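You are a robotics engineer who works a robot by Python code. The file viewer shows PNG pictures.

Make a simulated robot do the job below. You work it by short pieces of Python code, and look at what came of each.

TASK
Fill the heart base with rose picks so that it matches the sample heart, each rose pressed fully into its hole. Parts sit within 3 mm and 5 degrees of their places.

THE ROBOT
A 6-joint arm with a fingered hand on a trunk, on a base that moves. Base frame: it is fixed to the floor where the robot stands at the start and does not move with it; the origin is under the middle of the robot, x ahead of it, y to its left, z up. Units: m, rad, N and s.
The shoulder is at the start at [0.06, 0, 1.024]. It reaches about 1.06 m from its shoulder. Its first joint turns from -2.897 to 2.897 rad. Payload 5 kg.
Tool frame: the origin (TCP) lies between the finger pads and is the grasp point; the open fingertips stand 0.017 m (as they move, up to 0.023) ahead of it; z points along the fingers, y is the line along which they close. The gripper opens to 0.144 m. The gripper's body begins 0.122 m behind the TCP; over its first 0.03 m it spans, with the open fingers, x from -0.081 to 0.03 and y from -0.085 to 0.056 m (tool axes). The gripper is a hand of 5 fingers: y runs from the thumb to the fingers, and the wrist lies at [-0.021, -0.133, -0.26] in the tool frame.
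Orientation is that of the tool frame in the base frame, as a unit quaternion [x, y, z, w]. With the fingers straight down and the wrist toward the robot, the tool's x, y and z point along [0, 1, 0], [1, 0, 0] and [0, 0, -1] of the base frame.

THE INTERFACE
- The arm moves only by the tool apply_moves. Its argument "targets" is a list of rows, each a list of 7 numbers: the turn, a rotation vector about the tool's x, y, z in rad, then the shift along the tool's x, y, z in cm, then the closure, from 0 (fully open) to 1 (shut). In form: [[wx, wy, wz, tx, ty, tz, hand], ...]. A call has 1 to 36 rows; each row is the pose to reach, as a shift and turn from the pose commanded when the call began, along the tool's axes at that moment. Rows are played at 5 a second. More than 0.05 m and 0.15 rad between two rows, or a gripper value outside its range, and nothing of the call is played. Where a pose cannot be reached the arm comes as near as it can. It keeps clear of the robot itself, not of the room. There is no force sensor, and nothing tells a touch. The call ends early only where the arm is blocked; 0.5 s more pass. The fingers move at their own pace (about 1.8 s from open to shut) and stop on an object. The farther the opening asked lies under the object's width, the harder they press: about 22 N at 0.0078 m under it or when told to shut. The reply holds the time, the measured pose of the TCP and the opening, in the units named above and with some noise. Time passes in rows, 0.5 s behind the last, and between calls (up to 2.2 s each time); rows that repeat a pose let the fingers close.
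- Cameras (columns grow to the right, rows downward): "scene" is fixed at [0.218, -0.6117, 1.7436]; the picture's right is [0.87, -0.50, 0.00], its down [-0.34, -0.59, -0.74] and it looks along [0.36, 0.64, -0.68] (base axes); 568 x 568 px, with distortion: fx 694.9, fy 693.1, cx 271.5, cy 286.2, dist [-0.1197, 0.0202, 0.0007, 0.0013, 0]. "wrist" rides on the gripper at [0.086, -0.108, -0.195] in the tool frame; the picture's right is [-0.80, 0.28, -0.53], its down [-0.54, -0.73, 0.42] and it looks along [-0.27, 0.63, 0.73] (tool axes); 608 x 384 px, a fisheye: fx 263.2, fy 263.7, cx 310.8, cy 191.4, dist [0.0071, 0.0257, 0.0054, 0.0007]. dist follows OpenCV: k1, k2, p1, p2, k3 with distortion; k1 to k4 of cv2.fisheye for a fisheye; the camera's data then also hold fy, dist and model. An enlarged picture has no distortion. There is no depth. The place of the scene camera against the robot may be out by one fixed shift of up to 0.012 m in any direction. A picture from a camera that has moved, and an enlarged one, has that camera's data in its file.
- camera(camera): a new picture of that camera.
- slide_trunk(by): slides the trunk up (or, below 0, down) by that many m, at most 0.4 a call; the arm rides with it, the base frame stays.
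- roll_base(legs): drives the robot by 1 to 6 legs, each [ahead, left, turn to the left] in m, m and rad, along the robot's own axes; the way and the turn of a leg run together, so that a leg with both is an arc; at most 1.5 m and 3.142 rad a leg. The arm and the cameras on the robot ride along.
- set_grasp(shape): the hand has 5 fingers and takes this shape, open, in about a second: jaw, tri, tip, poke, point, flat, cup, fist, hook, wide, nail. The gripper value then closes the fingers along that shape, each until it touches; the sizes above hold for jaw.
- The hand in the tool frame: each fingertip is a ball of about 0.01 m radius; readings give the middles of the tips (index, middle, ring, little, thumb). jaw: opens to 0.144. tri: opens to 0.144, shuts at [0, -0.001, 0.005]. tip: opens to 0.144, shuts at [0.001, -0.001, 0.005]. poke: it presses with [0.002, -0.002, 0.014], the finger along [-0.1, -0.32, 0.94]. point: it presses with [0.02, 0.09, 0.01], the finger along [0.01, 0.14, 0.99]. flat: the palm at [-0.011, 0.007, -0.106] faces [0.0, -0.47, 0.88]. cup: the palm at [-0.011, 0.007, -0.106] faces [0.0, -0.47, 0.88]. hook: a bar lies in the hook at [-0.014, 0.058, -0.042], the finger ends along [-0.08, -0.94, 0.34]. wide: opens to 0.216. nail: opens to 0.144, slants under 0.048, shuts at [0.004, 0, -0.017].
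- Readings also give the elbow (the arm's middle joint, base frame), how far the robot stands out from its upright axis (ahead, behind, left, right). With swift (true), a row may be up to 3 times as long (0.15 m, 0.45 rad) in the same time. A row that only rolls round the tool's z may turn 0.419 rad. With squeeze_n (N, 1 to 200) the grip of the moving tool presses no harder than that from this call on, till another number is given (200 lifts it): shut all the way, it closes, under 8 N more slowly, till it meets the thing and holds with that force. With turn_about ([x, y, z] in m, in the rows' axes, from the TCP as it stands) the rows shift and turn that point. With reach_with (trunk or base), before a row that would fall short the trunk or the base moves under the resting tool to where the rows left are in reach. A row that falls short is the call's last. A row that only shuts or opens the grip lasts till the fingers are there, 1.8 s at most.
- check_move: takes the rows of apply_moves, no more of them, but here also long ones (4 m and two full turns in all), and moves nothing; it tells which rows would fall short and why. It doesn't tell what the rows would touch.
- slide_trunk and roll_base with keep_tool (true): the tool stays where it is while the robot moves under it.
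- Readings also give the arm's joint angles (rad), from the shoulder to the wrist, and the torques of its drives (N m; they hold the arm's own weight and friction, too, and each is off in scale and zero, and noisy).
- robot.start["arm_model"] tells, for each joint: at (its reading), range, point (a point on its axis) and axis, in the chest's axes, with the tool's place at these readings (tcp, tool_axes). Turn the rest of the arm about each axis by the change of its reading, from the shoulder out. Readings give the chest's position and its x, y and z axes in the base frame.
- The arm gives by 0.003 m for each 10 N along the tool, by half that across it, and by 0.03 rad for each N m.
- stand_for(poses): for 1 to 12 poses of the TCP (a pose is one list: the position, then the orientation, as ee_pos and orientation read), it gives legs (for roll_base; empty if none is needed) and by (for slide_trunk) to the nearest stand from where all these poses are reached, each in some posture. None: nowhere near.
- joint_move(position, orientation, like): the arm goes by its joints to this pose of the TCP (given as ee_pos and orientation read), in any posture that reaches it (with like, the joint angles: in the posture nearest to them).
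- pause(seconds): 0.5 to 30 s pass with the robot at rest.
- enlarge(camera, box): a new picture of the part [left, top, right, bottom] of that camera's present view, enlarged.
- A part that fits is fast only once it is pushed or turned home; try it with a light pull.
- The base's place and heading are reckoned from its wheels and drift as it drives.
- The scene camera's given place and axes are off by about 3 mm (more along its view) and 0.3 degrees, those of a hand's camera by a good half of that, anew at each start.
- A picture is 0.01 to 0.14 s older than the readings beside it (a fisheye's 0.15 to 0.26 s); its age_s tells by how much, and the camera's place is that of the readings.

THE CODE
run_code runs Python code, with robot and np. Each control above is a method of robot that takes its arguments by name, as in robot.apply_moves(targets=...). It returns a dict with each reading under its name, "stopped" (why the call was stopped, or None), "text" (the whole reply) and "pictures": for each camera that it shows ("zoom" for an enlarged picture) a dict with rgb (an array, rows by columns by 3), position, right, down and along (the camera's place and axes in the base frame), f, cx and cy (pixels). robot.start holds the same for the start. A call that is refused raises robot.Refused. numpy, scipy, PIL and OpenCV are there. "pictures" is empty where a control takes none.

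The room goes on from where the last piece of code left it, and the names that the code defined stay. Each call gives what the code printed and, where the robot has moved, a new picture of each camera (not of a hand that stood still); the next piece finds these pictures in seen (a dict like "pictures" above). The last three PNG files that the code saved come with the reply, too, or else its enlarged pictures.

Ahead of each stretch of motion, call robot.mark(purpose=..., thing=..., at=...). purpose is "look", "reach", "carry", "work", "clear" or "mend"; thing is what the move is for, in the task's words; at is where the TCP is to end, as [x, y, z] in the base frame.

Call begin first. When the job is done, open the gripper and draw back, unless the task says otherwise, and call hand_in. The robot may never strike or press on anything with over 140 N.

Request:
begin()

```text
The code runs in /workdir/runs/start0.
time_s: 0.0
ee_pos: [0.4807, -0.2014, 0.9672]
orientation: [0.707, 0.707, 0.0, 0.0]
finger_gap: 0.1436
shape: jaw
fingertips: [[0.0086, 0.0803, 0.0051], [-0.0164, 0.082, 0.0061], [-0.039, 0.0826, 0.0001], [-0.0602, 0.0806, -0.0263], [-0.0007, -0.0826, 0.0033]]
joint angles: [0.66, -0.168, 0.0, 2.21, 0.438, 0.775, -1.283]
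joint torques: [-0.87, -13.49, 0.3, -13.59, 1.55, -0.3, 0.1]
elbow: [0.0424, 0.012, 1.3783]
trunk travel left (down, up): [-0.433, 0.157]
robot x, y, heading: [0.0001, 0.0011, -0.002]
stands out: [0.588, 0.319, 0.319, 0.319]
chest position: [0.0005, -0.0005, 1.0234]
chest axes: [[1.0, 0.0, -0.0004], [0.0, 1.0, 0.0001], [0.0004, -0.0001, 1.0]]
at 0 s; pictures: scene, wrist
```

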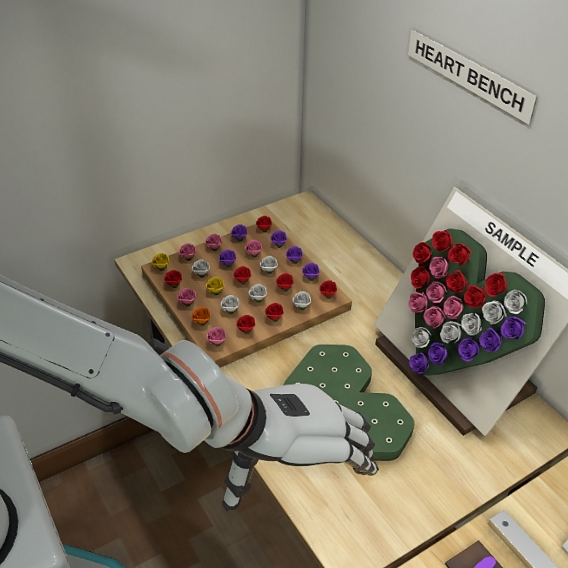

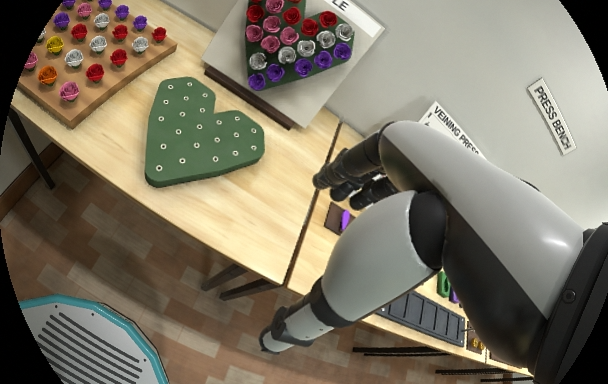

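```python
import numpy as np, cv2
from PIL import Image
print(robot.start.keys())
for k,v in robot.start.items():
    if k not in('pictures','text'): print(k,v)
for c,p in robot.start['pictures'].items():
    print(c,{k:v for k,v in p.items() if k!='rgb'})
def sv(p,name):
    Image.fromarray(p['rgb']).save(name)
r=robot.enlarge(camera='scene',box=[390,215,570,395]); zs_sample=r['pictures']['zoom']; sv(zs_sample,'a.png')
print(r['text']); print({k:v for k,v in zs_sample.items() if k!='rgb'}, zs_sample['rgb'].shape)
r=robot.enlarge(camera='scene',box=[130,180,360,380]); zs_tray=r['pictures']['zoom']; sv(zs_tray,'b.png')
r=robot.enlarge(camera='scene',box=[270,325,430,485]); zs_base=r['pictures']['zoom']; sv(zs_base,'c.png')
```

```text
dict_keys(['stopped', 'text', 'time_s', 'ee_pos', 'orientation', 'finger_gap', 'shape', 'fingertips', 'joint angles', 'joint torques', 'elbow', 'trunk travel left (down, up)', 'robot x, y, heading', 'stands out', 'chest position', 'chest axes', 'pictures', 'arm_model'])
stopped None
time_s 0.0
ee_pos [0.4807, -0.2014, 0.9672]
orientation [0.707, 0.707, 0.0, 0.0]
finger_gap 0.1436
shape jaw
fingertips [[0.0086, 0.0803, 0.0051], [-0.0164, 0.082, 0.0061], [-0.039, 0.0826, 0.0001], [-0.0602, 0.0806, -0.0263], [-0.0007, -0.0826, 0.0033]]
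joint angles [0.66, -0.168, 0.0, 2.21, 0.438, 0.775, -1.283]
joint torques [-0.87, -13.49, 0.3, -13.59, 1.55, -0.3, 0.1]
elbow [0.0424, 0.012, 1.3783]
trunk travel left (down, up) [-0.433, 0.157]
robot x, y, heading [0.0001, 0.0011, -0.002]
stands out [0.588, 0.319, 0.319, 0.319]
chest position [0.0005, -0.0005, 1.0234]
chest axes [[1.0, 0.0, -0.0004], [0.0, 1.0, 0.0001], [0.0004, -0.0001, 1.0]]
arm_model {'at': [0.65939, -0.16808, 0.0, 2.20941, 0.4372, 0.77423, -1.28352], 'range': [[-2.86234, 2.86234], [-1.46608, 2.05949], [0.0, 0.0], [0.03491, 2.56563], [-2.86234, 2.86234], [-2.86234, 2.86234], [-3.00197, 3.00197]], 'point': [[0.0597, 0.0, -0.1714], [0.0596, 0.0001, 0.0003], [0.0456, 0.0109, 0.1049], [0.0432, 0.0127, 0.3556], [0.1497, -0.0699, 0.331], [0.3463, -0.2222, 0.2046], [0.3885, -0.2222, 0.1487]], 'axis': [[0.0004, -0.0001, -1.0], [0.6126, 0.7904, 0.0002], [0.0, 0.0, 0.0], [0.6126, 0.7904, 0.0002], [0.7046, -0.5461, -0.4531], [0.9643, 0.2451, 0.1004], [0.6019, -0.0005, -0.7985]], 'slides': [False, False, False, False, False, False, False], 'tcp': [0.4797, -0.201, -0.0556], 'tool_axes': [[0.0004, 1.0, -0.0003], [1.0, -0.0004, 0.0002], [0.0001, -0.0003, -1.0]]}
scene {'position': array([ 0.218 , -0.6117,  1.7436]), 'right': array([ 0.8688, -0.4952,  0.    ]), 'down': array([-0.3352, -0.5881, -0.7361]), 'along': array([ 0.3645,  0.6395, -0.6769]), 'f': 694.9, 'cx': 271.5, 'cy': 286.2, 'fy': 693.1, 'dist': array([-0.1197,  0.0202,  0.0007,  0.0013,  0.    ]), 'model': 'radial', 'age_s': 0.089}
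wrist {'position': array([ 0.3713, -0.1153,  1.1622]), 'right': array([ 0.2839, -0.797 ,  0.5331]), 'down': array([-0.7265, -0.5416, -0.4229]), 'along': array([ 0.6258, -0.2673, -0.7327]), 'f': 263.2, 'cx': 310.8, 'cy': 191.4, 'fy': 263.7, 'dist': array([0.0071, 0.0257, 0.0054, 0.0007]), 'model': 'fisheye', 'age_s': 0.18}
Traceback (most recent call last):
  File "code1", line 11, in <module>
    r=robot.enlarge(camera='scene',box=[390,215,570,395]); zs_sample=r['pictures']['zoom']; sv(zs_sample,'a.png')
Refused: 570 is not a number from 0 to 568
at 0 s; pictures: none, as the robot has not moved
```

```python
r=robot.enlarge(camera='scene',box=[388,215,568,395]); zs_sample=r['pictures']['zoom']; sv(zs_sample,'a.png')
print(r['text']); print({k:v for k,v in zs_sample.items() if k!='rgb'}, zs_sample['rgb'].shape)
r=robot.enlarge(camera='scene',box=[130,180,360,380]); zs_tray=r['pictures']['zoom']; sv(zs_tray,'b.png')
r=robot.enlarge(camera='scene',box=[270,325,430,485]); zs_base=r['pictures']['zoom']; sv(zs_base,'c.png')
```

```text
3.04 times; it has an f, cx and cy of its own
{'position': array([ 0.218 , -0.6117,  1.7436]), 'right': array([ 0.8688, -0.4952,  0.    ]), 'down': array([-0.3352, -0.5881, -0.7361]), 'along': array([ 0.3645,  0.6395, -0.6769]), 'f': 2114.6, 'cx': -355.7, 'cy': 225.4, 'age_s': 0.089} (568, 568, 3)
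at 0 s; pictures: a.png, b.png, c.png
```

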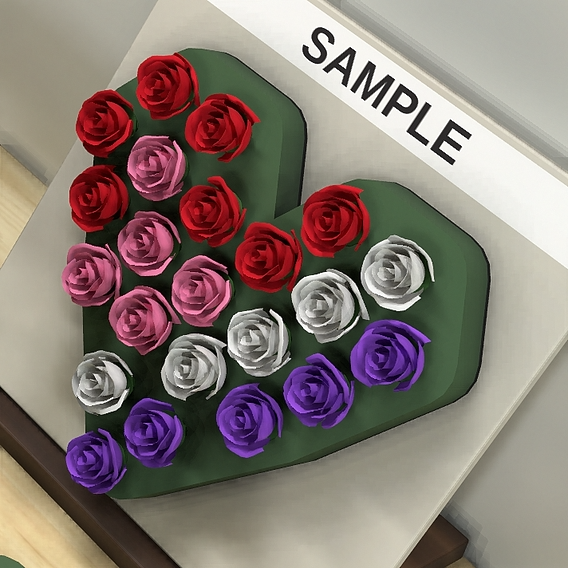

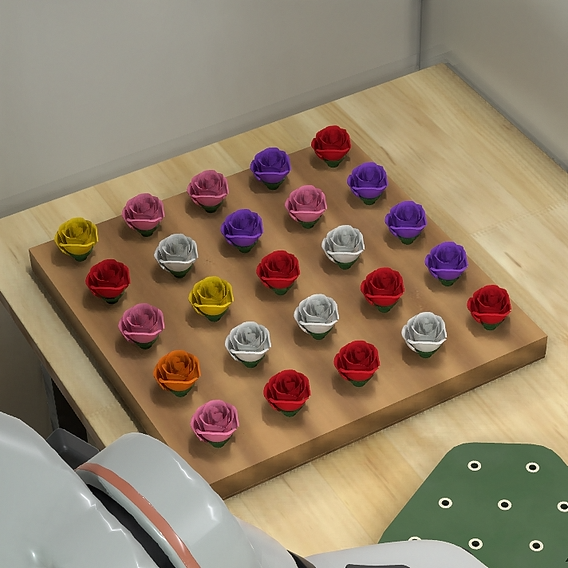

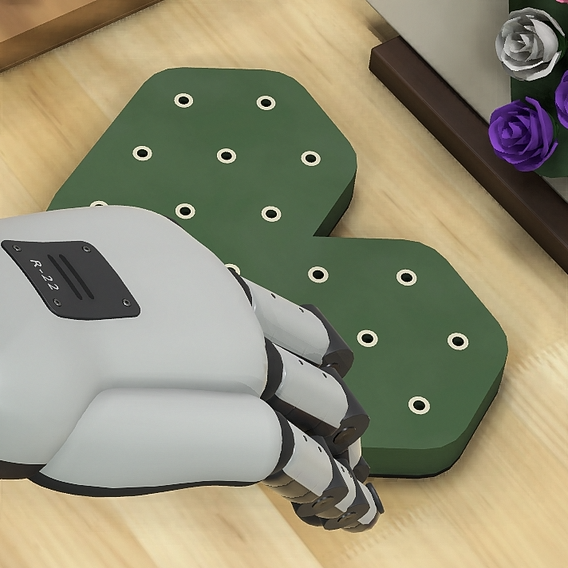

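```python
r=robot.enlarge(camera='wrist',box=[135,62,275,202]); zw_base=r['pictures']['zoom']; sv(zw_base,'a.png')
print(r['text']); print({k:v for k,v in zw_base.items() if k!='rgb'}, zw_base['rgb'].shape)
r=robot.enlarge(camera='wrist',box=[235,0,365,110]); zw_sample=r['pictures']['zoom']; sv(zw_sample,'b.png')
r=robot.enlarge(camera='wrist',box=[15,0,185,135]); zw_tray=r['pictures']['zoom']; sv(zw_tray,'c.png')
print({k:v for k,v in zw_tray.items() if k!='rgb'}, zw_tray['rgb'].shape)
```

```text
3.22 times; it has an f, cx and cy of its own
{'position': array([ 0.3713, -0.1153,  1.1622]), 'right': array([ 0.2839, -0.797 ,  0.5331]), 'down': array([-0.7265, -0.5416, -0.4229]), 'along': array([ 0.6258, -0.2673, -0.7327]), 'f': 848.0, 'cx': 724.1, 'cy': 549.9, 'age_s': 0.18} (608, 608, 3)
{'position': array([ 0.3713, -0.1153,  1.1622]), 'right': array([ 0.2839, -0.797 ,  0.5331]), 'down': array([-0.7265, -0.5416, -0.4229]), 'along': array([ 0.6258, -0.2673, -0.7327]), 'f': 318.3, 'cx': 682.5, 'cy': 682.5, 'age_s': 0.18} (608, 608, 3)
at 0 s; pictures: a.png, b.png, c.png
```

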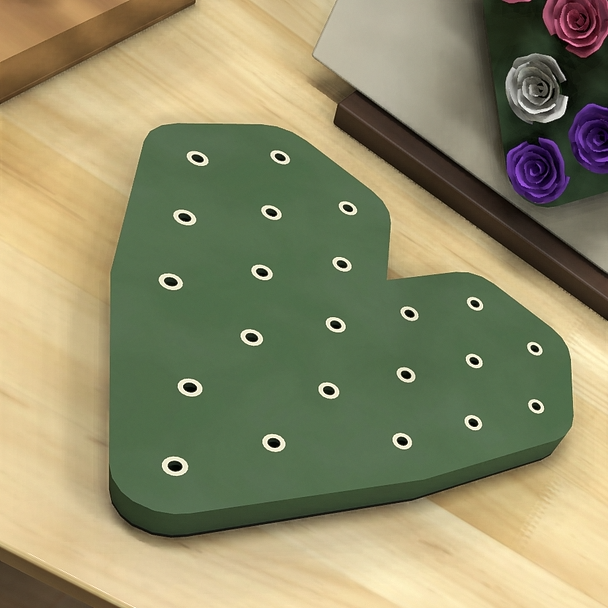

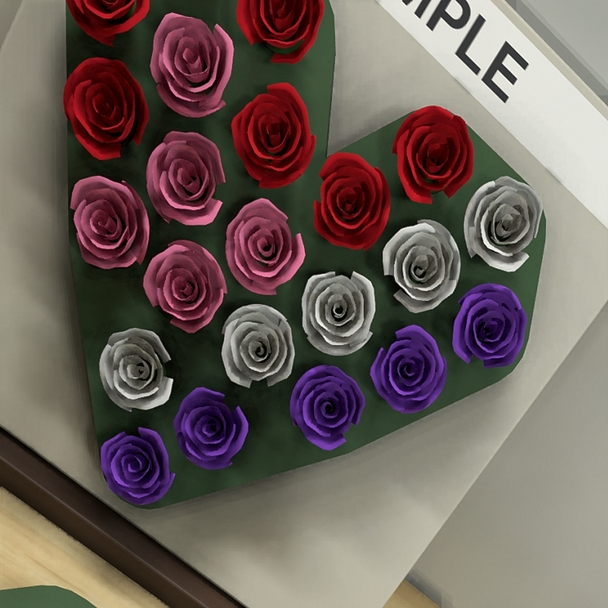

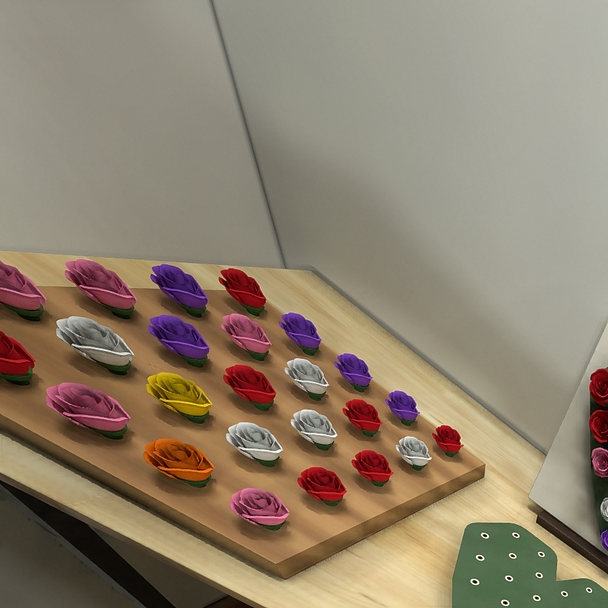

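```python
from scipy.spatial.transform import Rotation as Rot
from scipy.optimize import least_squares
def camR(p): return np.stack([p['right'],p['down'],p['along']],1)
def ray(p,u,v):
    m=p.get('model')
    if m=='fisheye':
        K=np.array([[p['f'],0,p['cx']],[0,p['fy'],p['cy']],[0,0,1]])
        x=(u-p['cx'])/p['f']; y=(v-p['cy'])/p['fy']; td=np.hypot(x,y); t=td; k=p['dist']
        for _ in range(30):
            t-= (t*(1+k[0]*t**2+k[1]*t**4+k[2]*t**6+k[3]*t**8)-td)/(1+3*k[0]*t**2+5*k[1]*t**4+7*k[2]*t**6+9*k[3]*t**8)
        d=np.array([x/td*np.sin(t),y/td*np.sin(t),np.cos(t)])
    elif m=='radial':
        K=np.array([[p['f'],0,p['cx']],[0,p['fy'],p['cy']],[0,0,1]])
        xy=cv2.undistortPoints(np.array([[[u,v]]],float),K,np.array(p['dist'],float)).ravel(); d=np.array([xy[0],xy[1],1])
    else:
        d=np.array([(u-p['cx'])/p['f'],(v-p['cy'])/p['f'],1])
    d=camR(p)@d
    return d/np.linalg.norm(d)
def proj(p,X):
    X=np.atleast_2d(X); c=(X-p['position'])@camR(p); m=p.get('model')
    if m=='fisheye':
        r=np.hypot(c[:,0],c[:,1]); t=np.arctan2(r,c[:,2]); k=p['dist']
        td=t*(1+k[0]*t**2+k[1]*t**4+k[2]*t**6+k[3]*t**8)
        return np.stack([p['f']*td*c[:,0]/r+p['cx'],p['fy']*td*c[:,1]/r+p['cy']],1)
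    x=c[:,0]/c[:,2]; y=c[:,1]/c[:,2]
    if m=='radial':
        k1,k2,p1,p2,k3=p['dist']; r2=x*x+y*y; s=1+k1*r2+k2*r2**2+k3*r2**3
        xd=x*s+2*p1*x*y+p2*(r2+2*x*x); yd=y*s+p1*(r2+2*y*y)+2*p2*x*y
        return np.stack([p['f']*xd+p['cx'],p['fy']*yd+p['cy']],1)
    return np.stack([p['f']*x+p['cx'],p['f']*y+p['cy']],1)
def tri(obs):
    A=np.zeros((3,3)); b=np.zeros(3); L=[]
    for p,u,v in obs:
        d=ray(p,u,v); M=np.eye(3)-np.outer(d,d); A+=M; b+=M@p['position']; L.append((M,p['position']))
    X=np.linalg.solve(A,b); return X,[np.linalg.norm(M@(X-o)) for M,o in L]
def onz(p,u,v,z):
    d=ray(p,u,v); return p['position']+d*(z-p['position'][2])/d[2]
pairs=[((183,101),(197,158)),((266,103),(280,157)),((142,153),(184,217)),((226,156),(271,212)),((310,158),(347,208)),((185,211),(261,272)),((271,214),(342,264)),((318,274),(409,313)),((406,277),(474,303)),((367,339),(473,361)),((457,341),(534,349)),((419,405),(535,406))]
for a,b in pairs:
    X,e=tri([(zs_base,*a),(zw_base,*b)]); print(X.round(4),np.round(e,4))
r=robot.enlarge(camera='scene',box=[185,265,280,360]); z1=r['pictures']['zoom']; sv(z1,'a.png'); print(r['text'])
r=robot.enlarge(camera='wrist',box=[45,50,115,120]); z2=r['pictures']['zoom']; sv(z2,'b.png'); print(r['text'])
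r=robot.enlarge(camera='scene',box=[255,235,350,330]); z3=r['pictures']['zoom']; sv(z3,'c.png'); print(r['text'])
```

```text
[0.7394 0.109  0.755 ] [0. 0.]
[0.778  0.0852 0.7547] [0.0003 0.0003]
[0.7005 0.089  0.754 ] [0.0003 0.0003]
[0.7382 0.0647 0.7545] [0.0002 0.0002]
[0.7763 0.0411 0.7543] [0.0005 0.0005]
[0.6993 0.0447 0.7531] [0.0004 0.0004]
[0.7366 0.0198 0.7543] [0.0004 0.0004]
[ 0.7354 -0.0243  0.7538] [0.0006 0.0006]
[ 0.7735 -0.0481  0.7537] [0.0006 0.0006]
[ 0.7339 -0.069   0.7526] [0.0006 0.0006]
[ 0.7712 -0.0932  0.7539] [0.001 0.001]
[ 0.7325 -0.1136  0.7527] [0.0009 0.0009]
5.95 times; it has an f, cx and cy of its own
3.11 times; it has an f, cx and cy of its own
5.95 times; it has an f, cx and cy of its own
at 0 s; pictures: a.png, b.png, c.png
```

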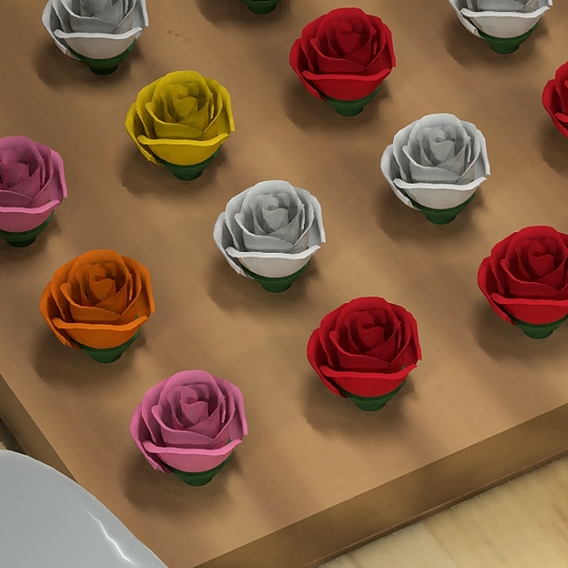

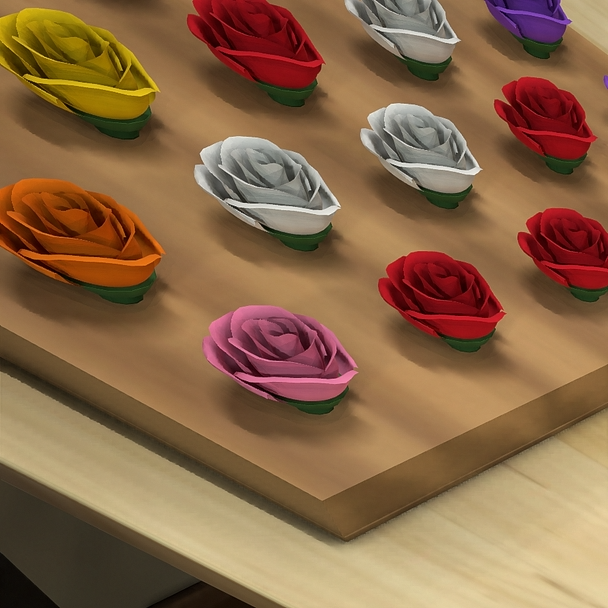

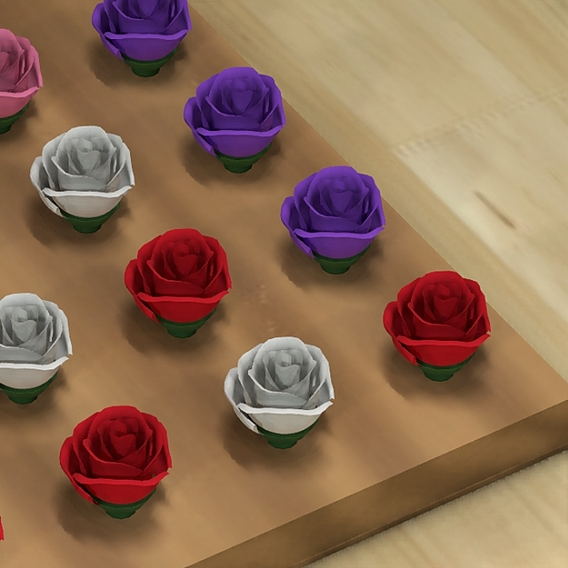

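```python
# tray corners
print('corner right top',tri([(zs_tray,547,337),(zw_tray,485,464)]))
print('corner right bottom',tri([(zs_tray,545,358),(zw_tray,484,477)]))
# rose centres (top)
for a,b in [((193,403),(283,340)),((365,330),(440,280)),((272,214),(268,168)),((439,146),(421,135)),((100,283),(72,213)),((181,104),(72,45))]:
    print(tri([(z1,*a),(z2,*b)]))
print('calyx bottoms')
for a,b in [((196,478),(319,406)),((370,403),(469,346)),((276,284),(305,244)),((442,216),(447,203)),((106,355),(127,297)),((186,173),(124,133))]:
    print(tri([(z1,*a),(z2,*b)]))
X,_=tri([(z1,193,403),(z2,283,340)]); d=(X-z1['position'])@z1['along']; print('dia',118/z1['f']*d)
def find_holes(p,minA=15):
    im=p['rgb'].astype(float); g=im.mean(2)
    ring=((im[...,0]>150)&(im[...,1]>150)&(im[...,2]>120)).astype(np.uint8)
    cs,h=cv2.findContours(ring,cv2.RETR_CCOMP,cv2.CHAIN_APPROX_NONE)
    out=[]
    for i,c in enumerate(cs):
        if h[0][i][3]<0 and h[0][i][2]>=0 and len(c)>12:
            A=cv2.contourArea(c)
            if A>4000 or A<minA: continue
            (cx,cy),(a,b),an=cv2.fitEllipse(c)
            if abs(A/(np.pi*a*b/4+1e-9)-1)>0.12: continue
            m=np.zeros(g.shape,np.uint8); cv2.ellipse(m,((cx,cy),(a*1.5+2,b*1.5+2),an),1,2)
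            col=im[m>0].mean(0)
            if not(col[1]>col[0]*1.1 and col[1]<170): continue
            ci=cs[h[0][i][2]]
            ei=cv2.fitEllipse(ci) if len(ci)>5 else None
            out.append((cx,cy,a,b,ei[1] if ei else None))
    return out
hw=find_holes(zw_base); hs=find_holes(zs_base); print(len(hw),len(hs))
for h in hw: print(np.round(h[:4],1),np.round(h[4],1),onz(zw_base,h[0],h[1],0.754).round(4))
for h in hs: print(np.round(h[:4],1),np.round(h[4],1),onz(zs_base,h[0],h[1],0.754).round(4), h[3]/zs_base['f']*1.28)
```

```text
corner right top (array([0.87044053, 0.20000814, 0.75529623]), [np.float64(4.981829745230214e-05), np.float64(4.9818297452233075e-05)])
corner right bottom (array([0.87026829, 0.19956923, 0.73141576]), [np.float64(0.00018457089832384763), np.float64(0.0001845708983240226)])
(array([0.57903227, 0.22952573, 0.786582  ]), [np.float64(0.0007443777754996051), np.float64(0.0007443777754996567)])
(array([0.64090482, 0.22942986, 0.78930882]), [np.float64(0.00023326950546032123), np.float64(0.00023326950546034858)])
(array([0.63744219, 0.28787165, 0.7942654 ]), [np.float64(0.0003074165662526049), np.float64(0.00030741656625263584)])
(array([0.70539639, 0.29650688, 0.78671576]), [np.float64(0.00039896330024435375), np.float64(0.0003989633002444408)])
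(array([0.57316515, 0.28434553, 0.79657659]), [np.float64(0.000507103960183951), np.float64(0.0005071039601839113)])
(array([0.63540635, 0.35081958, 0.7945371 ]), [np.float64(0.0007646129061497208), np.float64(0.0007646129061496102)])
calyx bottoms
(array([0.57227892, 0.21682052, 0.76791853]), [np.float64(2.9449848107879023e-05), np.float64(2.944984810782392e-05)])
(array([0.6383218 , 0.22251343, 0.76256419]), [np.float64(0.0003583118494033279), np.float64(0.0003583118494032132)])
(array([0.63644238, 0.28534532, 0.76391894]), [np.float64(0.0005723505333074221), np.float64(0.0005723505333075784)])
(array([0.70302456, 0.29079583, 0.75950727]), [np.float64(0.00044705895984871035), np.float64(0.00044705895984884517)])
(array([0.57221078, 0.28268078, 0.76484158]), [np.float64(0.0006255531388304691), np.float64(0.0006255531388305597)])
(array([0.63473686, 0.34896515, 0.76375715]), [np.float64(0.0010332643609560564), np.float64(0.0010332643609557957)])
dia 0.037617157244343224
22 12
[174.5 465.7  18.5  25.6] [11.8 15.6] [0.5737 0.0041 0.754 ]
[273.3 442.4  16.7  22.9] [10.9 14. ] [ 0.6117 -0.0199  0.754 ]
[401.8 440.6  14.5  19.6] [ 9.6 12.5] [ 0.6547 -0.0665  0.754 ]
[472.7 422.2  13.1  17.8] [ 8.9 11.7] [ 0.6926 -0.0904  0.754 ]
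[535.6 405.9  12.   16.3] [ 7.8 11. ] [ 0.7306 -0.1143  0.754 ]
[328.3 390.1  14.9  20.7] [ 9.8 13.3] [ 0.6565 -0.0217  0.754 ]
[189.6 387.1  16.7  24.1] [10.7 15.2] [0.6137 0.0248 0.754 ]
[405.5 374.3  13.3  18.7] [ 8.8 11.8] [ 0.6946 -0.0457  0.754 ]
[473.8 360.6  12.   17.5] [ 8.1 11.4] [ 0.7326 -0.0697  0.754 ]
[534.3 348.3  10.7  16.3] [ 7.2 10.7] [ 0.7706 -0.0936  0.754 ]
[251.3 337.1  15.1  22.3] [ 9.9 13.9] [0.6585 0.023  0.754 ]
[335.2 324.2  13.3  20.1] [ 9.  13.1] [ 0.6966 -0.0009  0.754 ]
[409.1 313.2  12.3  18.2] [ 8.1 12.1] [ 0.7345 -0.0249  0.754 ]
[474.6 303.4  11.2  16.9] [ 7.8 11. ] [ 0.7725 -0.0489  0.754 ]
[170.3 281.3  15.   23.8] [ 9.8 15. ] [0.6604 0.0678 0.754 ]
[261.5 272.   13.4  21.5] [ 9.  13.5] [0.6984 0.0438 0.754 ]
[341.5 263.8  12.3  19.7] [ 8.3 12.2] [0.7364 0.0198 0.754 ]
[184.2 217.   13.6  23. ] [ 8.9 14.6] [0.7003 0.0886 0.754 ]
[271.  212.1  12.5  21.1] [ 8.3 13.2] [0.7384 0.0647 0.754 ]
[347.4 207.7  11.3  18.7] [ 7.7 12. ] [0.7764 0.0407 0.754 ]
[197.  158.   12.6  22. ] [ 8.6 13.8] [0.7403 0.1095 0.754 ]
[279.6 156.7  11.3  20.2] [ 7.8 12.7] [0.7784 0.0856 0.754 ]
[418.8 404.9  16.4  20.8] [10.8 13. ] [ 0.7326 -0.1135  0.754 ] 0.011046922586903308
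[457.6 340.9  15.9  19.9] [10.1 13.2] [ 0.7723 -0.0925  0.754 ] 0.010569396906956406
[366.9 337.9  15.9  20.2] [10.4 12.9] [ 0.7341 -0.0687  0.754 ] 0.010696632238060983
[406.2 277.2  15.   19.5] [10.  12.9] [ 0.7739 -0.0478  0.754 ] 0.010324626574208722
[317.7 274.2  14.9  19.5] [10.2 12.4] [ 0.7357 -0.0239  0.754 ] 0.010309528749767118
[270.8 213.4  14.7  18.7] [ 9.4 12.4] [0.7373 0.0208 0.754 ] 0.009933476986213463
[184.6 210.8  14.3  19. ] [ 9.8 11.9] [0.6991 0.0446 0.754 ] 0.010094429477907386
[310.2 157.9  13.8  18.7] [ 9.7 11.8] [0.777  0.0418 0.754 ] 0.00991891284666877
[226.  155.4  13.8  18.5] [ 9.4 12. ] [0.7389 0.0656 0.754 ] 0.009791203465911443
[141.9 152.8  13.8  18.3] [ 9.1 12.1] [0.7007 0.0894 0.754 ] 0.009723606411269872
[265.6 102.4  13.2  17.7] [ 9.1 11.2] [0.7786 0.0865 0.754 ] 0.009359907229392646
[183.2  99.9  13.6  17.9] [ 9.3 11.7] [0.7404 0.1103 0.754 ] 0.009501632914061853
at 0 s; pictures: none, as the robot has not moved
```

```python
am=robot.start['arm_model']
def Rtool(yaw,pitch=0):
    R0=np.array([[0,1,0],[1,0,0],[0,0,-1]],float).T
    return Rot.from_euler('z',yaw,degrees=True).as_matrix()@R0@Rot.from_euler('x',pitch,degrees=True).as_matrix()
def quat(R): return Rot.from_matrix(R).as_quat().tolist()
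for nm,(u,v),z in [('table far-left corner',(445,65),.731),('table near-left',(0,220),.731),('tray nearleft',(29,250),.755),('tray far right',(547,337),.755)]:
    print(nm,onz(zs_tray,u,v,z).round(3))
S0=robot.start['pictures']['scene']; W0=robot.start['pictures']['wrist']
for nm,(u,v),z in [('table edge',(115,260),.731),('table edge',(325,567),.731),('easel foot',(376,344),.731),('easel foot',(463,434),.731),('table back',(567,421),.731)]:
    print(nm,onz(S0,u,v,z).round(3))
print('easel top right',tri([(S0,567,259),(W0,384,28)]))
print('sample tip rose',tri([(zs_sample,95,460),(zw_sample,137,465)]))
print('sample top rose',tri([(zs_sample,335,218),(zw_sample,433,153)]))
pts=[(0.575,0.225),(0.835,0.235),(0.83,0.495),(0.565,0.485),(0.574,0.004),(0.73,-0.114),(0.77,-0.094),(0.78,0.086)]
for yaw in(-45,-20,0,20,45):
    poses=[[x,y,0.785]+quat(Rtool(yaw)) for x,y in pts]+[[0.83,0.495,0.86]+quat(Rtool(yaw)),[0.575,0.225,0.86]+quat(Rtool(yaw))]
    r=robot.stand_for(poses=poses); print(yaw,r['text'])
```

```text
table far-left corner [1.026 0.607 0.731]
table near-left [0.536 0.6   0.731]
tray nearleft [0.536 0.519 0.755]
tray far right [0.871 0.2   0.755]
table edge [0.499 0.597 0.731]
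table edge [ 0.521 -0.242  0.731]
easel foot [0.859 0.095 0.731]
easel foot [ 0.866 -0.158  0.731]
table back [ 1.05  -0.235  0.731]
easel top right (array([ 0.99403705, -0.16464749,  1.05583734]), [np.float64(0.025115387080434638), np.float64(0.025115387080434638)])
sample tip rose (array([ 0.85027418, -0.03362778,  0.80695799]), [np.float64(0.0006318915827644681), np.float64(0.000631891582764501)])
sample top rose (array([ 0.94678087, -0.07412888,  0.98576988]), [np.float64(0.0013760715114699141), np.float64(0.0013760715114699395)])
-45 legs: [[0.075, 0.225, 0.0]]
by: 0.0
-20 legs: [[0.075, 0.225, 0.0]]
by: 0.0
0 legs: [[0.075, 0.225, 0.0]]
by: 0.0
20 legs: [[0.075, 0.15, 0.0]]
by: 0.0
45 legs: [[0.15, 0.15, 0.0]]
by: -0.1
at 0 s; pictures: scene, wrist
```

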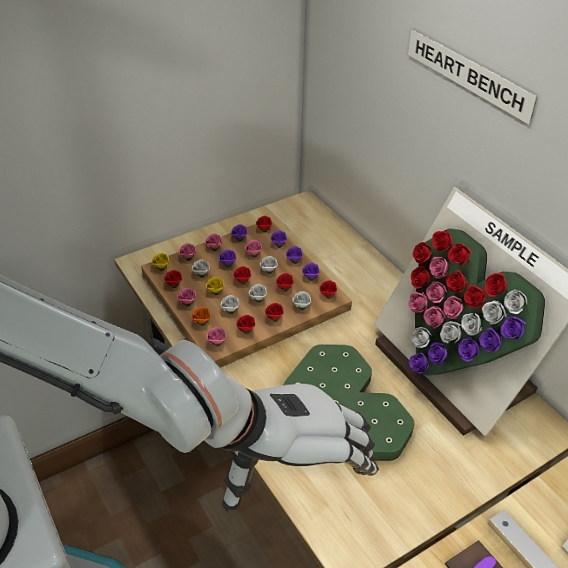

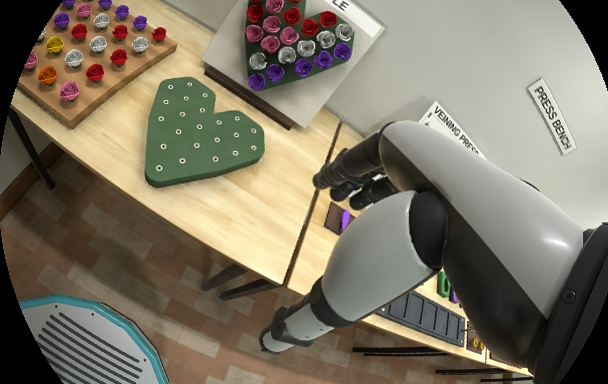

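```python
J=[0,1,3,4,5,6]
def fk(q,chest=np.array([0,0,1.0234])):
    R=np.eye(3); t=np.zeros(3); pts=[]
    for i in range(7):
        ax=np.array(am['axis'][i]); p=np.array(am['point'][i]); pts.append(R@p+t+chest)
        if np.linalg.norm(ax)<.5: continue
        Ri=Rot.from_rotvec(ax/np.linalg.norm(ax)*(q[i]-am['at'][i])).as_matrix()
        t=R@(p-Ri@p)+t; R=R@Ri
    return R@np.array(am['tcp'])+t+chest, R@np.array(am['tool_axes']).T, pts
def ik(P,R,chest,q0=None):
    q0=np.array(am['at'] if q0 is None else q0)
    def f(x):
        q=q0.copy(); q[J]=x; p,Rr,_=fk(q,chest)
        return np.r_[p-P,0.3*Rot.from_matrix(Rr@R.T).as_rotvec()]
    s=least_squares(f,q0[J]); q=q0.copy(); q[J]=s.x; return q,np.linalg.norm(s.fun)
for st in [(0.10,0.18,0),(0.10,0.18,-0.1),(0.13,0.18,-0.1),(0.13,0.18,-0.2)]:
  for yaw in (-20,0,20):
    print(st,yaw)
    for x,y in [(0.575,0.225),(0.83,0.495),(0.57,0.42),(0.574,0.004),(0.77,-0.094)]:
        q=None
        q,e=ik(np.array([x,y,0.80]),Rtool(yaw),np.array([st[0],st[1],1.0234+st[2]]),[0.,0.1,0,1.9,0,0.9,-1.0])
        print('   ',x,y,q.round(2),round(e,4))
```

```text
(0.1, 0.18, 0) -20
    0.575 0.225 [-0.24 -0.03  0.    2.58  1.77 -0.4  -1.08] 0.0
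    0.83 0.495 [-0.56  0.76  0.    1.39 -1.02  0.85  1.23] 0.0
    0.57 0.42 [-0.76  0.19  0.    2.3   2.23 -0.75 -0.92] 0.0
    0.574 0.004 [ 0.49  0.04  0.    2.49 -1.14 -0.11  1.08] 0.0
    0.77 -0.094 [ 0.48  0.52  0.    1.79  0.35  0.23 -0.56] 0.0
(0.1, 0.18, 0) 0
    0.575 0.225 [-0.08 -0.05  0.    2.6   0.78 -0.08 -0.67] 0.0
    0.83 0.495 [-0.5   0.7   0.    1.5  -0.84  0.53  0.93] 0.0
    0.57 0.42 [-0.67  0.12  0.    2.4   1.91 -0.45 -1.13] 0.0
    0.574 0.004 [ 0.61  0.1   0.    2.42  1.29  0.42 -2.  ] 0.0
    0.77 -0.094 [ 0.55  0.58  0.    1.71  0.74  0.5  -1.41] 0.0
(0.1, 0.18, 0) 20
    0.575 0.225 [ 0.07 -0.01  0.    2.56  1.53  0.29 -2.01] 0.0
    0.83 0.495 [-0.42  0.68  0.    1.53 -0.24  0.34  0.13] 0.0
    0.57 0.42 [-0.54  0.09  0.    2.43 -1.78  0.13  1.87] 0.0
    0.574 0.004 [ 0.68  0.19  0.    2.31  0.96  0.7  -2.18] 0.0
    0.77 -0.094 [ 0.6   0.66  0.    1.56  0.65  0.82 -1.78] 0.0
(0.1, 0.18, -0.1) -20
    0.575 0.225 [-0.24 -0.28  0.    2.49 -0.93  0.58  1.06] 0.0
    0.83 0.495 [-0.56  0.64  0.    1.33 -0.95  1.01  1.01] 0.0
    0.57 0.42 [-0.76 -0.01  0.    2.24 -1.1   0.93  1.44] 0.0
    0.574 0.004 [ 0.49 -0.19  0.    2.42  0.22  0.33 -0.49] 0.0
    0.77 -0.094 [ 0.48  0.38  0.    1.73  0.09  0.46 -0.41] 0.0
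(0.1, 0.18, -0.1) 0
    0.575 0.225 [-0.08 -0.31  0.    2.52 -0.26  0.34  0.15] 0.0
    0.83 0.495 [-0.5   0.57  0.    1.44 -0.71  0.71  0.67] 0.0
    0.57 0.42 [-0.67 -0.1   0.    2.33 -0.98  0.62  1.15] 0.0
    0.574 0.004 [ 0.61 -0.13  0.    2.35  0.66  0.58 -1.4 ] 0.0
    0.77 -0.094 [ 0.55  0.44  0.    1.65  0.45  0.67 -1.17] 0.0
(0.1, 0.18, -0.1) 20
    0.575 0.225 [ 0.07 -0.26  0.    2.48  0.55  0.47 -1.09] 0.0
    0.83 0.495 [-0.42  0.56  0.    1.47 -0.24  0.55  0.01] 0.0
    0.57 0.42 [-0.54 -0.13  0.    2.36 -0.48  0.35  0.44] 0.0
    0.574 0.004 [ 0.68 -0.02  0.    2.24  0.63  0.88 -1.86] 0.0
    0.77 -0.094 [ 0.6   0.53  0.    1.5   0.46  0.98 -1.63] 0.0
(0.13, 0.18, -0.1) -20
    0.575 0.225 [-0.27 -0.38  0.    2.57 -0.92  0.62  1.05] 0.0
    0.83 0.495 [-0.59  0.57  0.    1.44 -0.97  0.99  1.08] 0.0
    0.57 0.42 [-0.82 -0.07  0.    2.3  -1.1   0.97  1.47] 0.0
    0.574 0.004 [ 0.54 -0.28  0.    2.49  0.29  0.36 -0.6 ] 0.0
    0.77 -0.094 [ 0.51  0.31  0.    1.83  0.15  0.43 -0.48] 0.0
(0.13, 0.18, -0.1) 0
    0.575 0.225 [-0.09 -0.41  0.    2.59 -0.27  0.37  0.15] 0.0
    0.83 0.495 [-0.52  0.5   0.    1.55 -0.75  0.68  0.75] 0.0
    0.57 0.42 [-0.72 -0.16  0.    2.39 -1.01  0.66  1.2 ] 0.0
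    0.574 0.004 [ 0.67 -0.2   0.    2.42  0.66  0.62 -1.46] 0.0
    0.77 -0.094 [ 0.58  0.37  0.    1.74  0.5   0.66 -1.24] 0.0
(0.13, 0.18, -0.1) 20
    0.575 0.225 [ 0.08 -0.36  0.    2.55  0.53  0.49 -1.08] 0.0
    0.83 0.495 [-0.45  0.48  0.    1.58 -0.27  0.51  0.07] 0.0
    0.57 0.42 [-0.59 -0.21  0.    2.43 -0.56  0.37  0.54] 0.0
    0.574 0.004 [ 0.74 -0.08  0.    2.31  0.62  0.91 -1.91] 0.0
    0.77 -0.094 [ 0.63  0.47  0.    1.6   0.49  0.97 -1.69] 0.0
(0.13, 0.18, -0.2) -20
    0.575 0.225 [-0.27 -0.51  0.    2.4  -0.76  0.9   0.67] 0.0
    0.83 0.495 [-0.59  0.5   0.    1.3  -0.94  1.19  0.86] 0.0
    0.57 0.42 [-0.82 -0.2   0.    2.15 -1.04  1.2   1.16] 0.0
    0.574 0.004 [ 0.54 -0.41  0.    2.33  0.03  0.69 -0.5 ] 0.0
    0.77 -0.094 [ 0.51  0.21  0.    1.7  -0.01  0.69 -0.44] 0.0
(0.13, 0.18, -0.2) 0
    0.575 0.225 [-0.09 -0.54  0.    2.42 -0.28  0.72 -0.03] 0.0
    0.83 0.495 [-0.52  0.42  0.    1.42 -0.68  0.91  0.52] 0.0
    0.57 0.42 [-0.72 -0.3   0.    2.24 -0.84  0.91  0.83] 0.0
    0.574 0.004 [ 0.67 -0.33  0.    2.27  0.34  0.88 -1.23] 0.0
    0.77 -0.094 [ 0.58  0.28  0.    1.62  0.28  0.88 -1.1 ] 0.0
(0.13, 0.18, -0.2) 20
    0.575 0.225 [ 0.08 -0.49  0.    2.39  0.2   0.8  -0.88] 0.0
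    0.83 0.495 [-0.45  0.4   0.    1.45 -0.29  0.76 -0.04] 0.0
    0.57 0.42 [-0.59 -0.34  0.    2.28 -0.43  0.68  0.23] 0.0
    0.574 0.004 [ 0.74 -0.21  0.    2.16  0.39  1.15 -1.74] 0.0
    0.77 -0.094 [ 0.63  0.38  0.    1.47  0.32  1.17 -1.58] 0.0
at 0 s; pictures: none, as the robot has not moved
```

```python
import pickle
LOG=[]
def zoom(cam,box):
    return robot.enlarge(camera=cam,box=[int(b) for b in box])['pictures']['zoom']
tray_z0=[zoom('scene',[x,y,x+95,y+95]) for x,y in [(140,235),(185,205),(240,205),(255,240),(215,250),(170,265),(200,265)]]
sample_z0=[zoom('scene',[x,y,x+95,y+95]) for x,y in [(400,222),(440,260),(400,290)]]
robot.mark(purpose='reach',thing='first purple rose pick in the tray',at=[0.83,0.30,0.85])
r=robot.roll_base(legs=[[0.10,0.17,0.0]]); print(r['text']); LOG.append(r)
```

```text
time_s: 1.4
ee_pos: [0.5825, -0.0294, 0.9681]
orientation: [0.706, 0.708, -0.003, 0.001]
finger_gap: 0.1436
shape: jaw
fingertips: [[0.0086, 0.0803, 0.0051], [-0.0164, 0.082, 0.0061], [-0.039, 0.0826, 0.0001], [-0.0602, 0.0806, -0.0263], [-0.0007, -0.0826, 0.0033]]
joint angles: [0.656, -0.168, 0.0, 2.208, 0.431, 0.771, -1.276]
joint torques: [0.9, -13.28, 0.42, -14.64, 1.39, -0.44, 0.09]
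elbow: [0.1433, 0.1825, 1.3777]
trunk travel left (down, up): [-0.433, 0.157]
robot x, y, heading: [0.0999, 0.1676, 0.004]
stands out: [0.59, 0.319, 0.319, 0.319]
chest position: [0.102, 0.1716, 1.0239]
chest axes: [[1.0, 0.0029, -0.0016], [-0.0029, 1.0, -0.0019], [0.0016, 0.0019, 1.0]]
at 1 s; pictures: scene, wrist, 024_zoom.png, 025_zoom.png, 026_zoom.png
```

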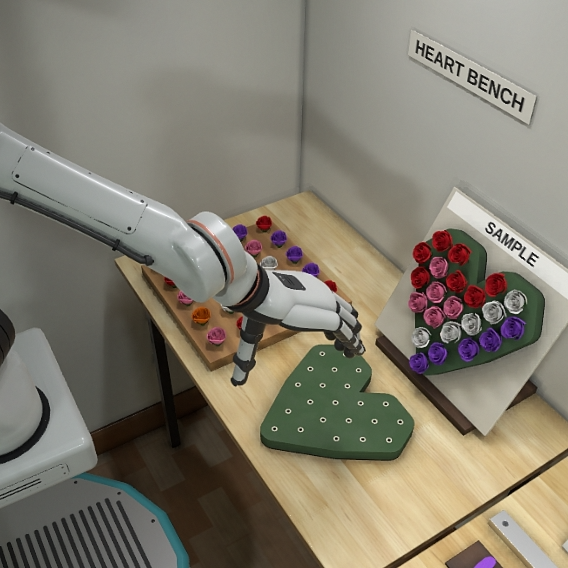

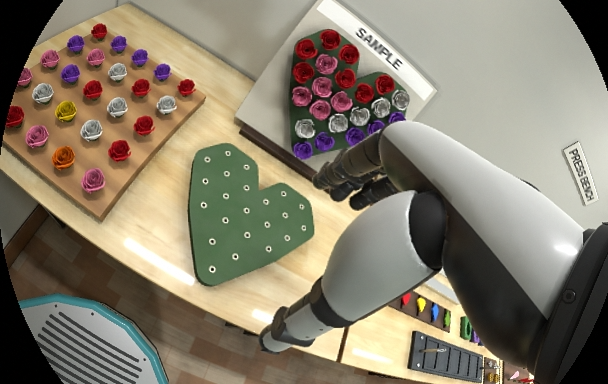

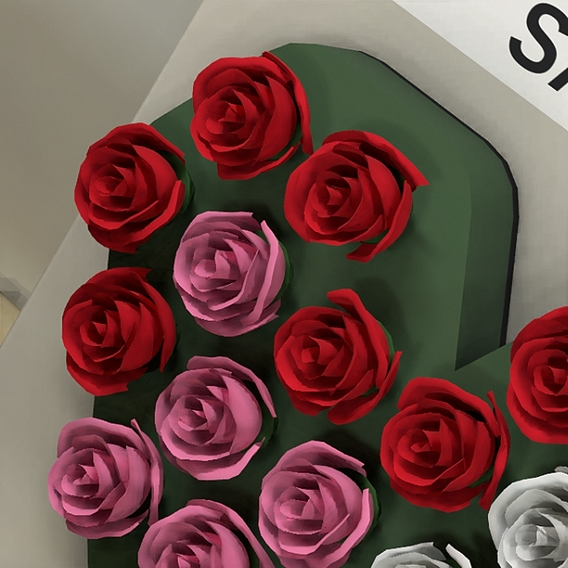

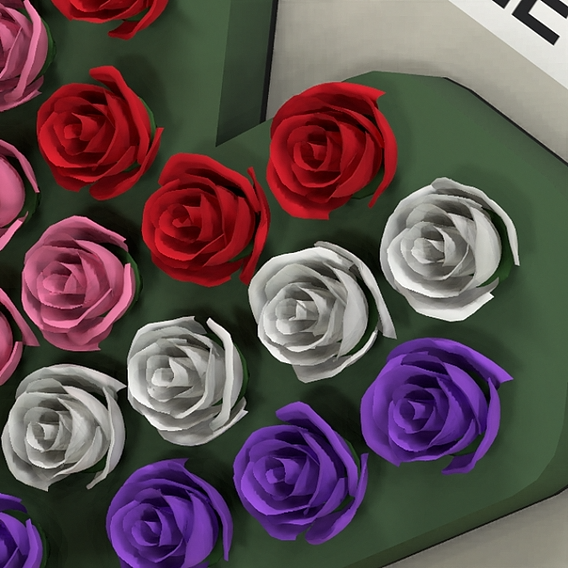

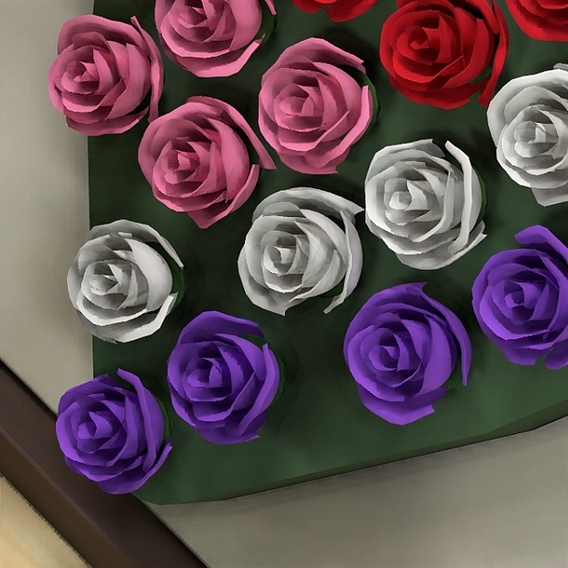

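```python
def subpix_ring(p,h):
    # refine ring centre by weighted brightness over the green
    cx,cy,a,b=h[:4]; im=p['rgb'].astype(float); r=int(b*0.5+4)
    x0,y0=int(round(cx))-r,int(round(cy))-r
    if x0<0 or y0<0 or x0+2*r+1>im.shape[1] or y0+2*r+1>im.shape[0]: return None
    pa=im[y0:y0+2*r+1,x0:x0+2*r+1,0]
    up=cv2.resize(pa,None,fx=6,fy=6,interpolation=cv2.INTER_CUBIC)
    bg=np.median(np.r_[pa[0],pa[-1],pa[:,0],pa[:,-1]]); th=(bg+np.percentile(pa,95))/2
    cs,_=cv2.findContours((up>th).astype(np.uint8),cv2.RETR_EXTERNAL,cv2.CHAIN_APPROX_NONE)
    c=max(cs,key=cv2.contourArea); (ex,ey),(ea,eb),an=cv2.fitEllipse(cv2.convexHull(c) if False else c)
    return x0+(ex+.5)/6-.5,y0+(ey+.5)/6-.5,ea/6,eb/6
def holes_in(p):
    o=[subpix_ring(p,h) for h in find_holes(p)]
    return [h for h in o if h]
sz=[zoom('scene',b) for b in ([255,375,350,470],[290,335,385,430],[325,375,420,470])]
wz1=zoom('wrist',[180,140,325,290]); sv(wz1,'a.png')
for p in sz: print(len(holes_in(p)))
print(len(holes_in(wz1)))
ps=[robot.camera(camera='wrist') for _ in range(6)]
print(ps[0].keys())
for r in ps: print(r['pictures']['wrist']['position'],r['pictures']['wrist']['along'],r['pictures']['wrist']['right'])
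print(wz1['position'],wz1['along'],seen['wrist']['position'],seen['wrist']['along'])
```

```text
10
13
10
22
dict_keys(['stopped', 'text', 'taken', 'pictures'])
[0.4751 0.0593 1.1636] [ 0.6241 -0.2715 -0.7326] [ 0.2862 -0.7931  0.5378]
[0.4751 0.0593 1.1636] [ 0.6241 -0.2715 -0.7326] [ 0.2862 -0.7931  0.5378]
[0.4751 0.0593 1.1636] [ 0.6241 -0.2715 -0.7326] [ 0.2862 -0.7931  0.5378]
[0.4751 0.0593 1.1636] [ 0.6241 -0.2715 -0.7326] [ 0.2862 -0.7931  0.5378]
[0.4751 0.0593 1.1636] [ 0.6241 -0.2715 -0.7326] [ 0.2862 -0.7931  0.5378]
[0.4751 0.0593 1.1636] [ 0.6241 -0.2715 -0.7326] [ 0.2862 -0.7931  0.5378]
[0.4751 0.0593 1.1636] [ 0.6241 -0.2715 -0.7326] [0.4751 0.0593 1.1636] [ 0.6241 -0.2715 -0.7326]
at 1 s; pictures: a.png
```

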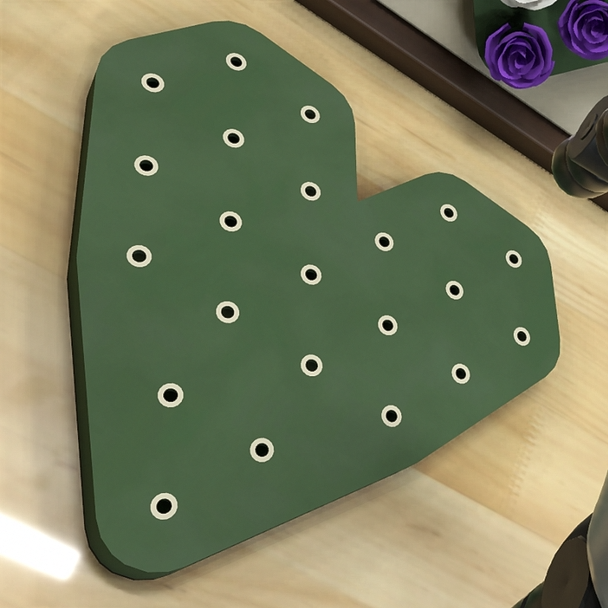

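```python
pch=0.045; hh=pch*np.sqrt(3)/2
rows={'A':(-2*hh-pch,[0]),'B':(-hh-pch,[.5,-.5]),'C':(-hh,[1.5,.5,-.5,-1.5]),'D':(0,[2,1,0,-1,-2]),'E':(hh,[2.5,1.5,.5,-.5,-1.5,-2.5]),'F':(2*hh,[2,1,-1,-2])}
cols={'A':'v','B':'wv','C':'ppwv','D':'rppwv','E':'rprrwv','F':'rrrw'}
HN=[];HL=[];HC={}
for k,(u,vs) in rows.items():
    for i,v in enumerate(vs):
        HN.append(k+str(i+1)); HL.append([u,v*pch,0]); HC[HN[-1]]=cols[k][i]
HL=np.array(HL)
def heartW(x,HL=HL): return HL@Rot.from_euler('z',x[3]).as_matrix().T+x[:3]
hx=np.array([0.6966,-0.0005,0.754,np.radians(-2.4)])
def match(p,HW,tol=0.012):
    o=[]
    for h in holes_in(p):
        X=onz(p,h[0],h[1],HW[0,2]); d=np.linalg.norm(HW-X,axis=1); i=d.argmin()
        if d[i]<tol: o.append((i,h[0],h[1]))
    return o
def pnp(plist,HW,obs=None):
    if obs is None: obs=[match(p,HW) for p in plist]
    def f(x):
        res=[]
        for p,o in zip(plist,obs):
            if not o: continue
            q=dict(p); R=Rot.from_rotvec(x[3:]).as_matrix(); q['position']=p['position']+x[:3]
            for k in('right','down','along'): q[k]=R@p[k]
            o=np.array(o); res.append((proj(q,HW[o[:,0].astype(int)])-o[:,1:]).ravel())
        return np.concatenate(res)
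    s=least_squares(f,np.zeros(6),x_scale=1e-3); 
    cov=np.linalg.inv(s.jac.T@s.jac)*np.mean(s.fun**2)
    return s.x,s.fun,np.sqrt(np.diag(cov))
def fit_heart(plist,x0):
    obs=[match(p,heartW(x0)) for p in plist]
    def f(x):
        HW=heartW(x); return np.concatenate([(proj(p,HW[np.array(o)[:,0].astype(int)])-np.array(o)[:,1:]).ravel() for p,o in zip(plist,obs) if o])
    s=least_squares(f,x0,x_scale=1e-3); return s.x,np.sqrt(np.mean(s.fun**2))
for nm,pl in [('scene',sz),('w0',[zw_base]),('w1',[wz1])]:
    x,res,sd=pnp(pl,heartW(hx)); print(nm,(x*1000).round(2),'rms px',np.sqrt(np.mean(res**2)).round(3),'max',abs(res).max().round(2),(sd*1000).round(2))
    x,e=fit_heart(pl,hx); print('   heart',x[:3].round(4),np.degrees(x[3]).round(2),e.round(2))
```

```text
scene [-3.04 -4.46 -1.52  5.5   1.14 -4.18] rms px 0.107 max 0.37 [0.27 0.22 0.24 0.22 0.24 0.12]
   heart [0.6988 0.0013 0.7515] -2.07 0.35
w0 [ 1.22 -0.2   4.01 -0.35  6.21  0.62] rms px 0.062 max 0.17 [0.1  0.1  0.12 0.2  0.26 0.1 ]
   heart [ 6.975e-01 -6.000e-04  7.527e-01] -2.4 0.23
w1 [-2.77 -6.98  2.77  0.08  8.93 -0.6 ] rms px 0.097 max 0.32 [0.2  0.17 0.17 0.37 0.52 0.15]
   heart [0.7027 0.0067 0.7541] -2.4 0.27
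at 1 s; pictures: none, as the robot has not moved
```

```python
hxW=np.array([0.7027,0.0067,0.753,np.radians(-2.4)]); HW=heartW(hxW)
obsS=[match(p,heartW(hx)) for p in sz]
xS,res,sd=pnp(sz,HW,obsS); print(xS)
def fix(p,x):
    q=dict(p); R=Rot.from_rotvec(x[3:]).as_matrix(); q['position']=p['position']+x[:3]
    for k in('right','down','along'): q[k]=R@p[k]
    return q
xW1,_,_=pnp([wz1],HW); print(xW1)
a=zoom('wrist',[70,140,140,225]); b=zoom('wrist',[135,55,210,130]); sv(a,'a.png'); sv(b,'b.png'); wa,wb=a,b
im=Image.fromarray(tray_z0[5]['rgb']).crop((170,330,420,568)).resize((1000,952),Image.LANCZOS); im.save('c.png')
```

```text
[ 0.00306057  0.00273631 -0.00252316  0.00550011  0.00114003 -0.0041835 ]
[ 3.33112926e-03  2.20413984e-04  1.76877290e-03  7.73816608e-05
  8.93031974e-03 -6.04073992e-04]
at 1 s; pictures: a.png, b.png, c.png
```

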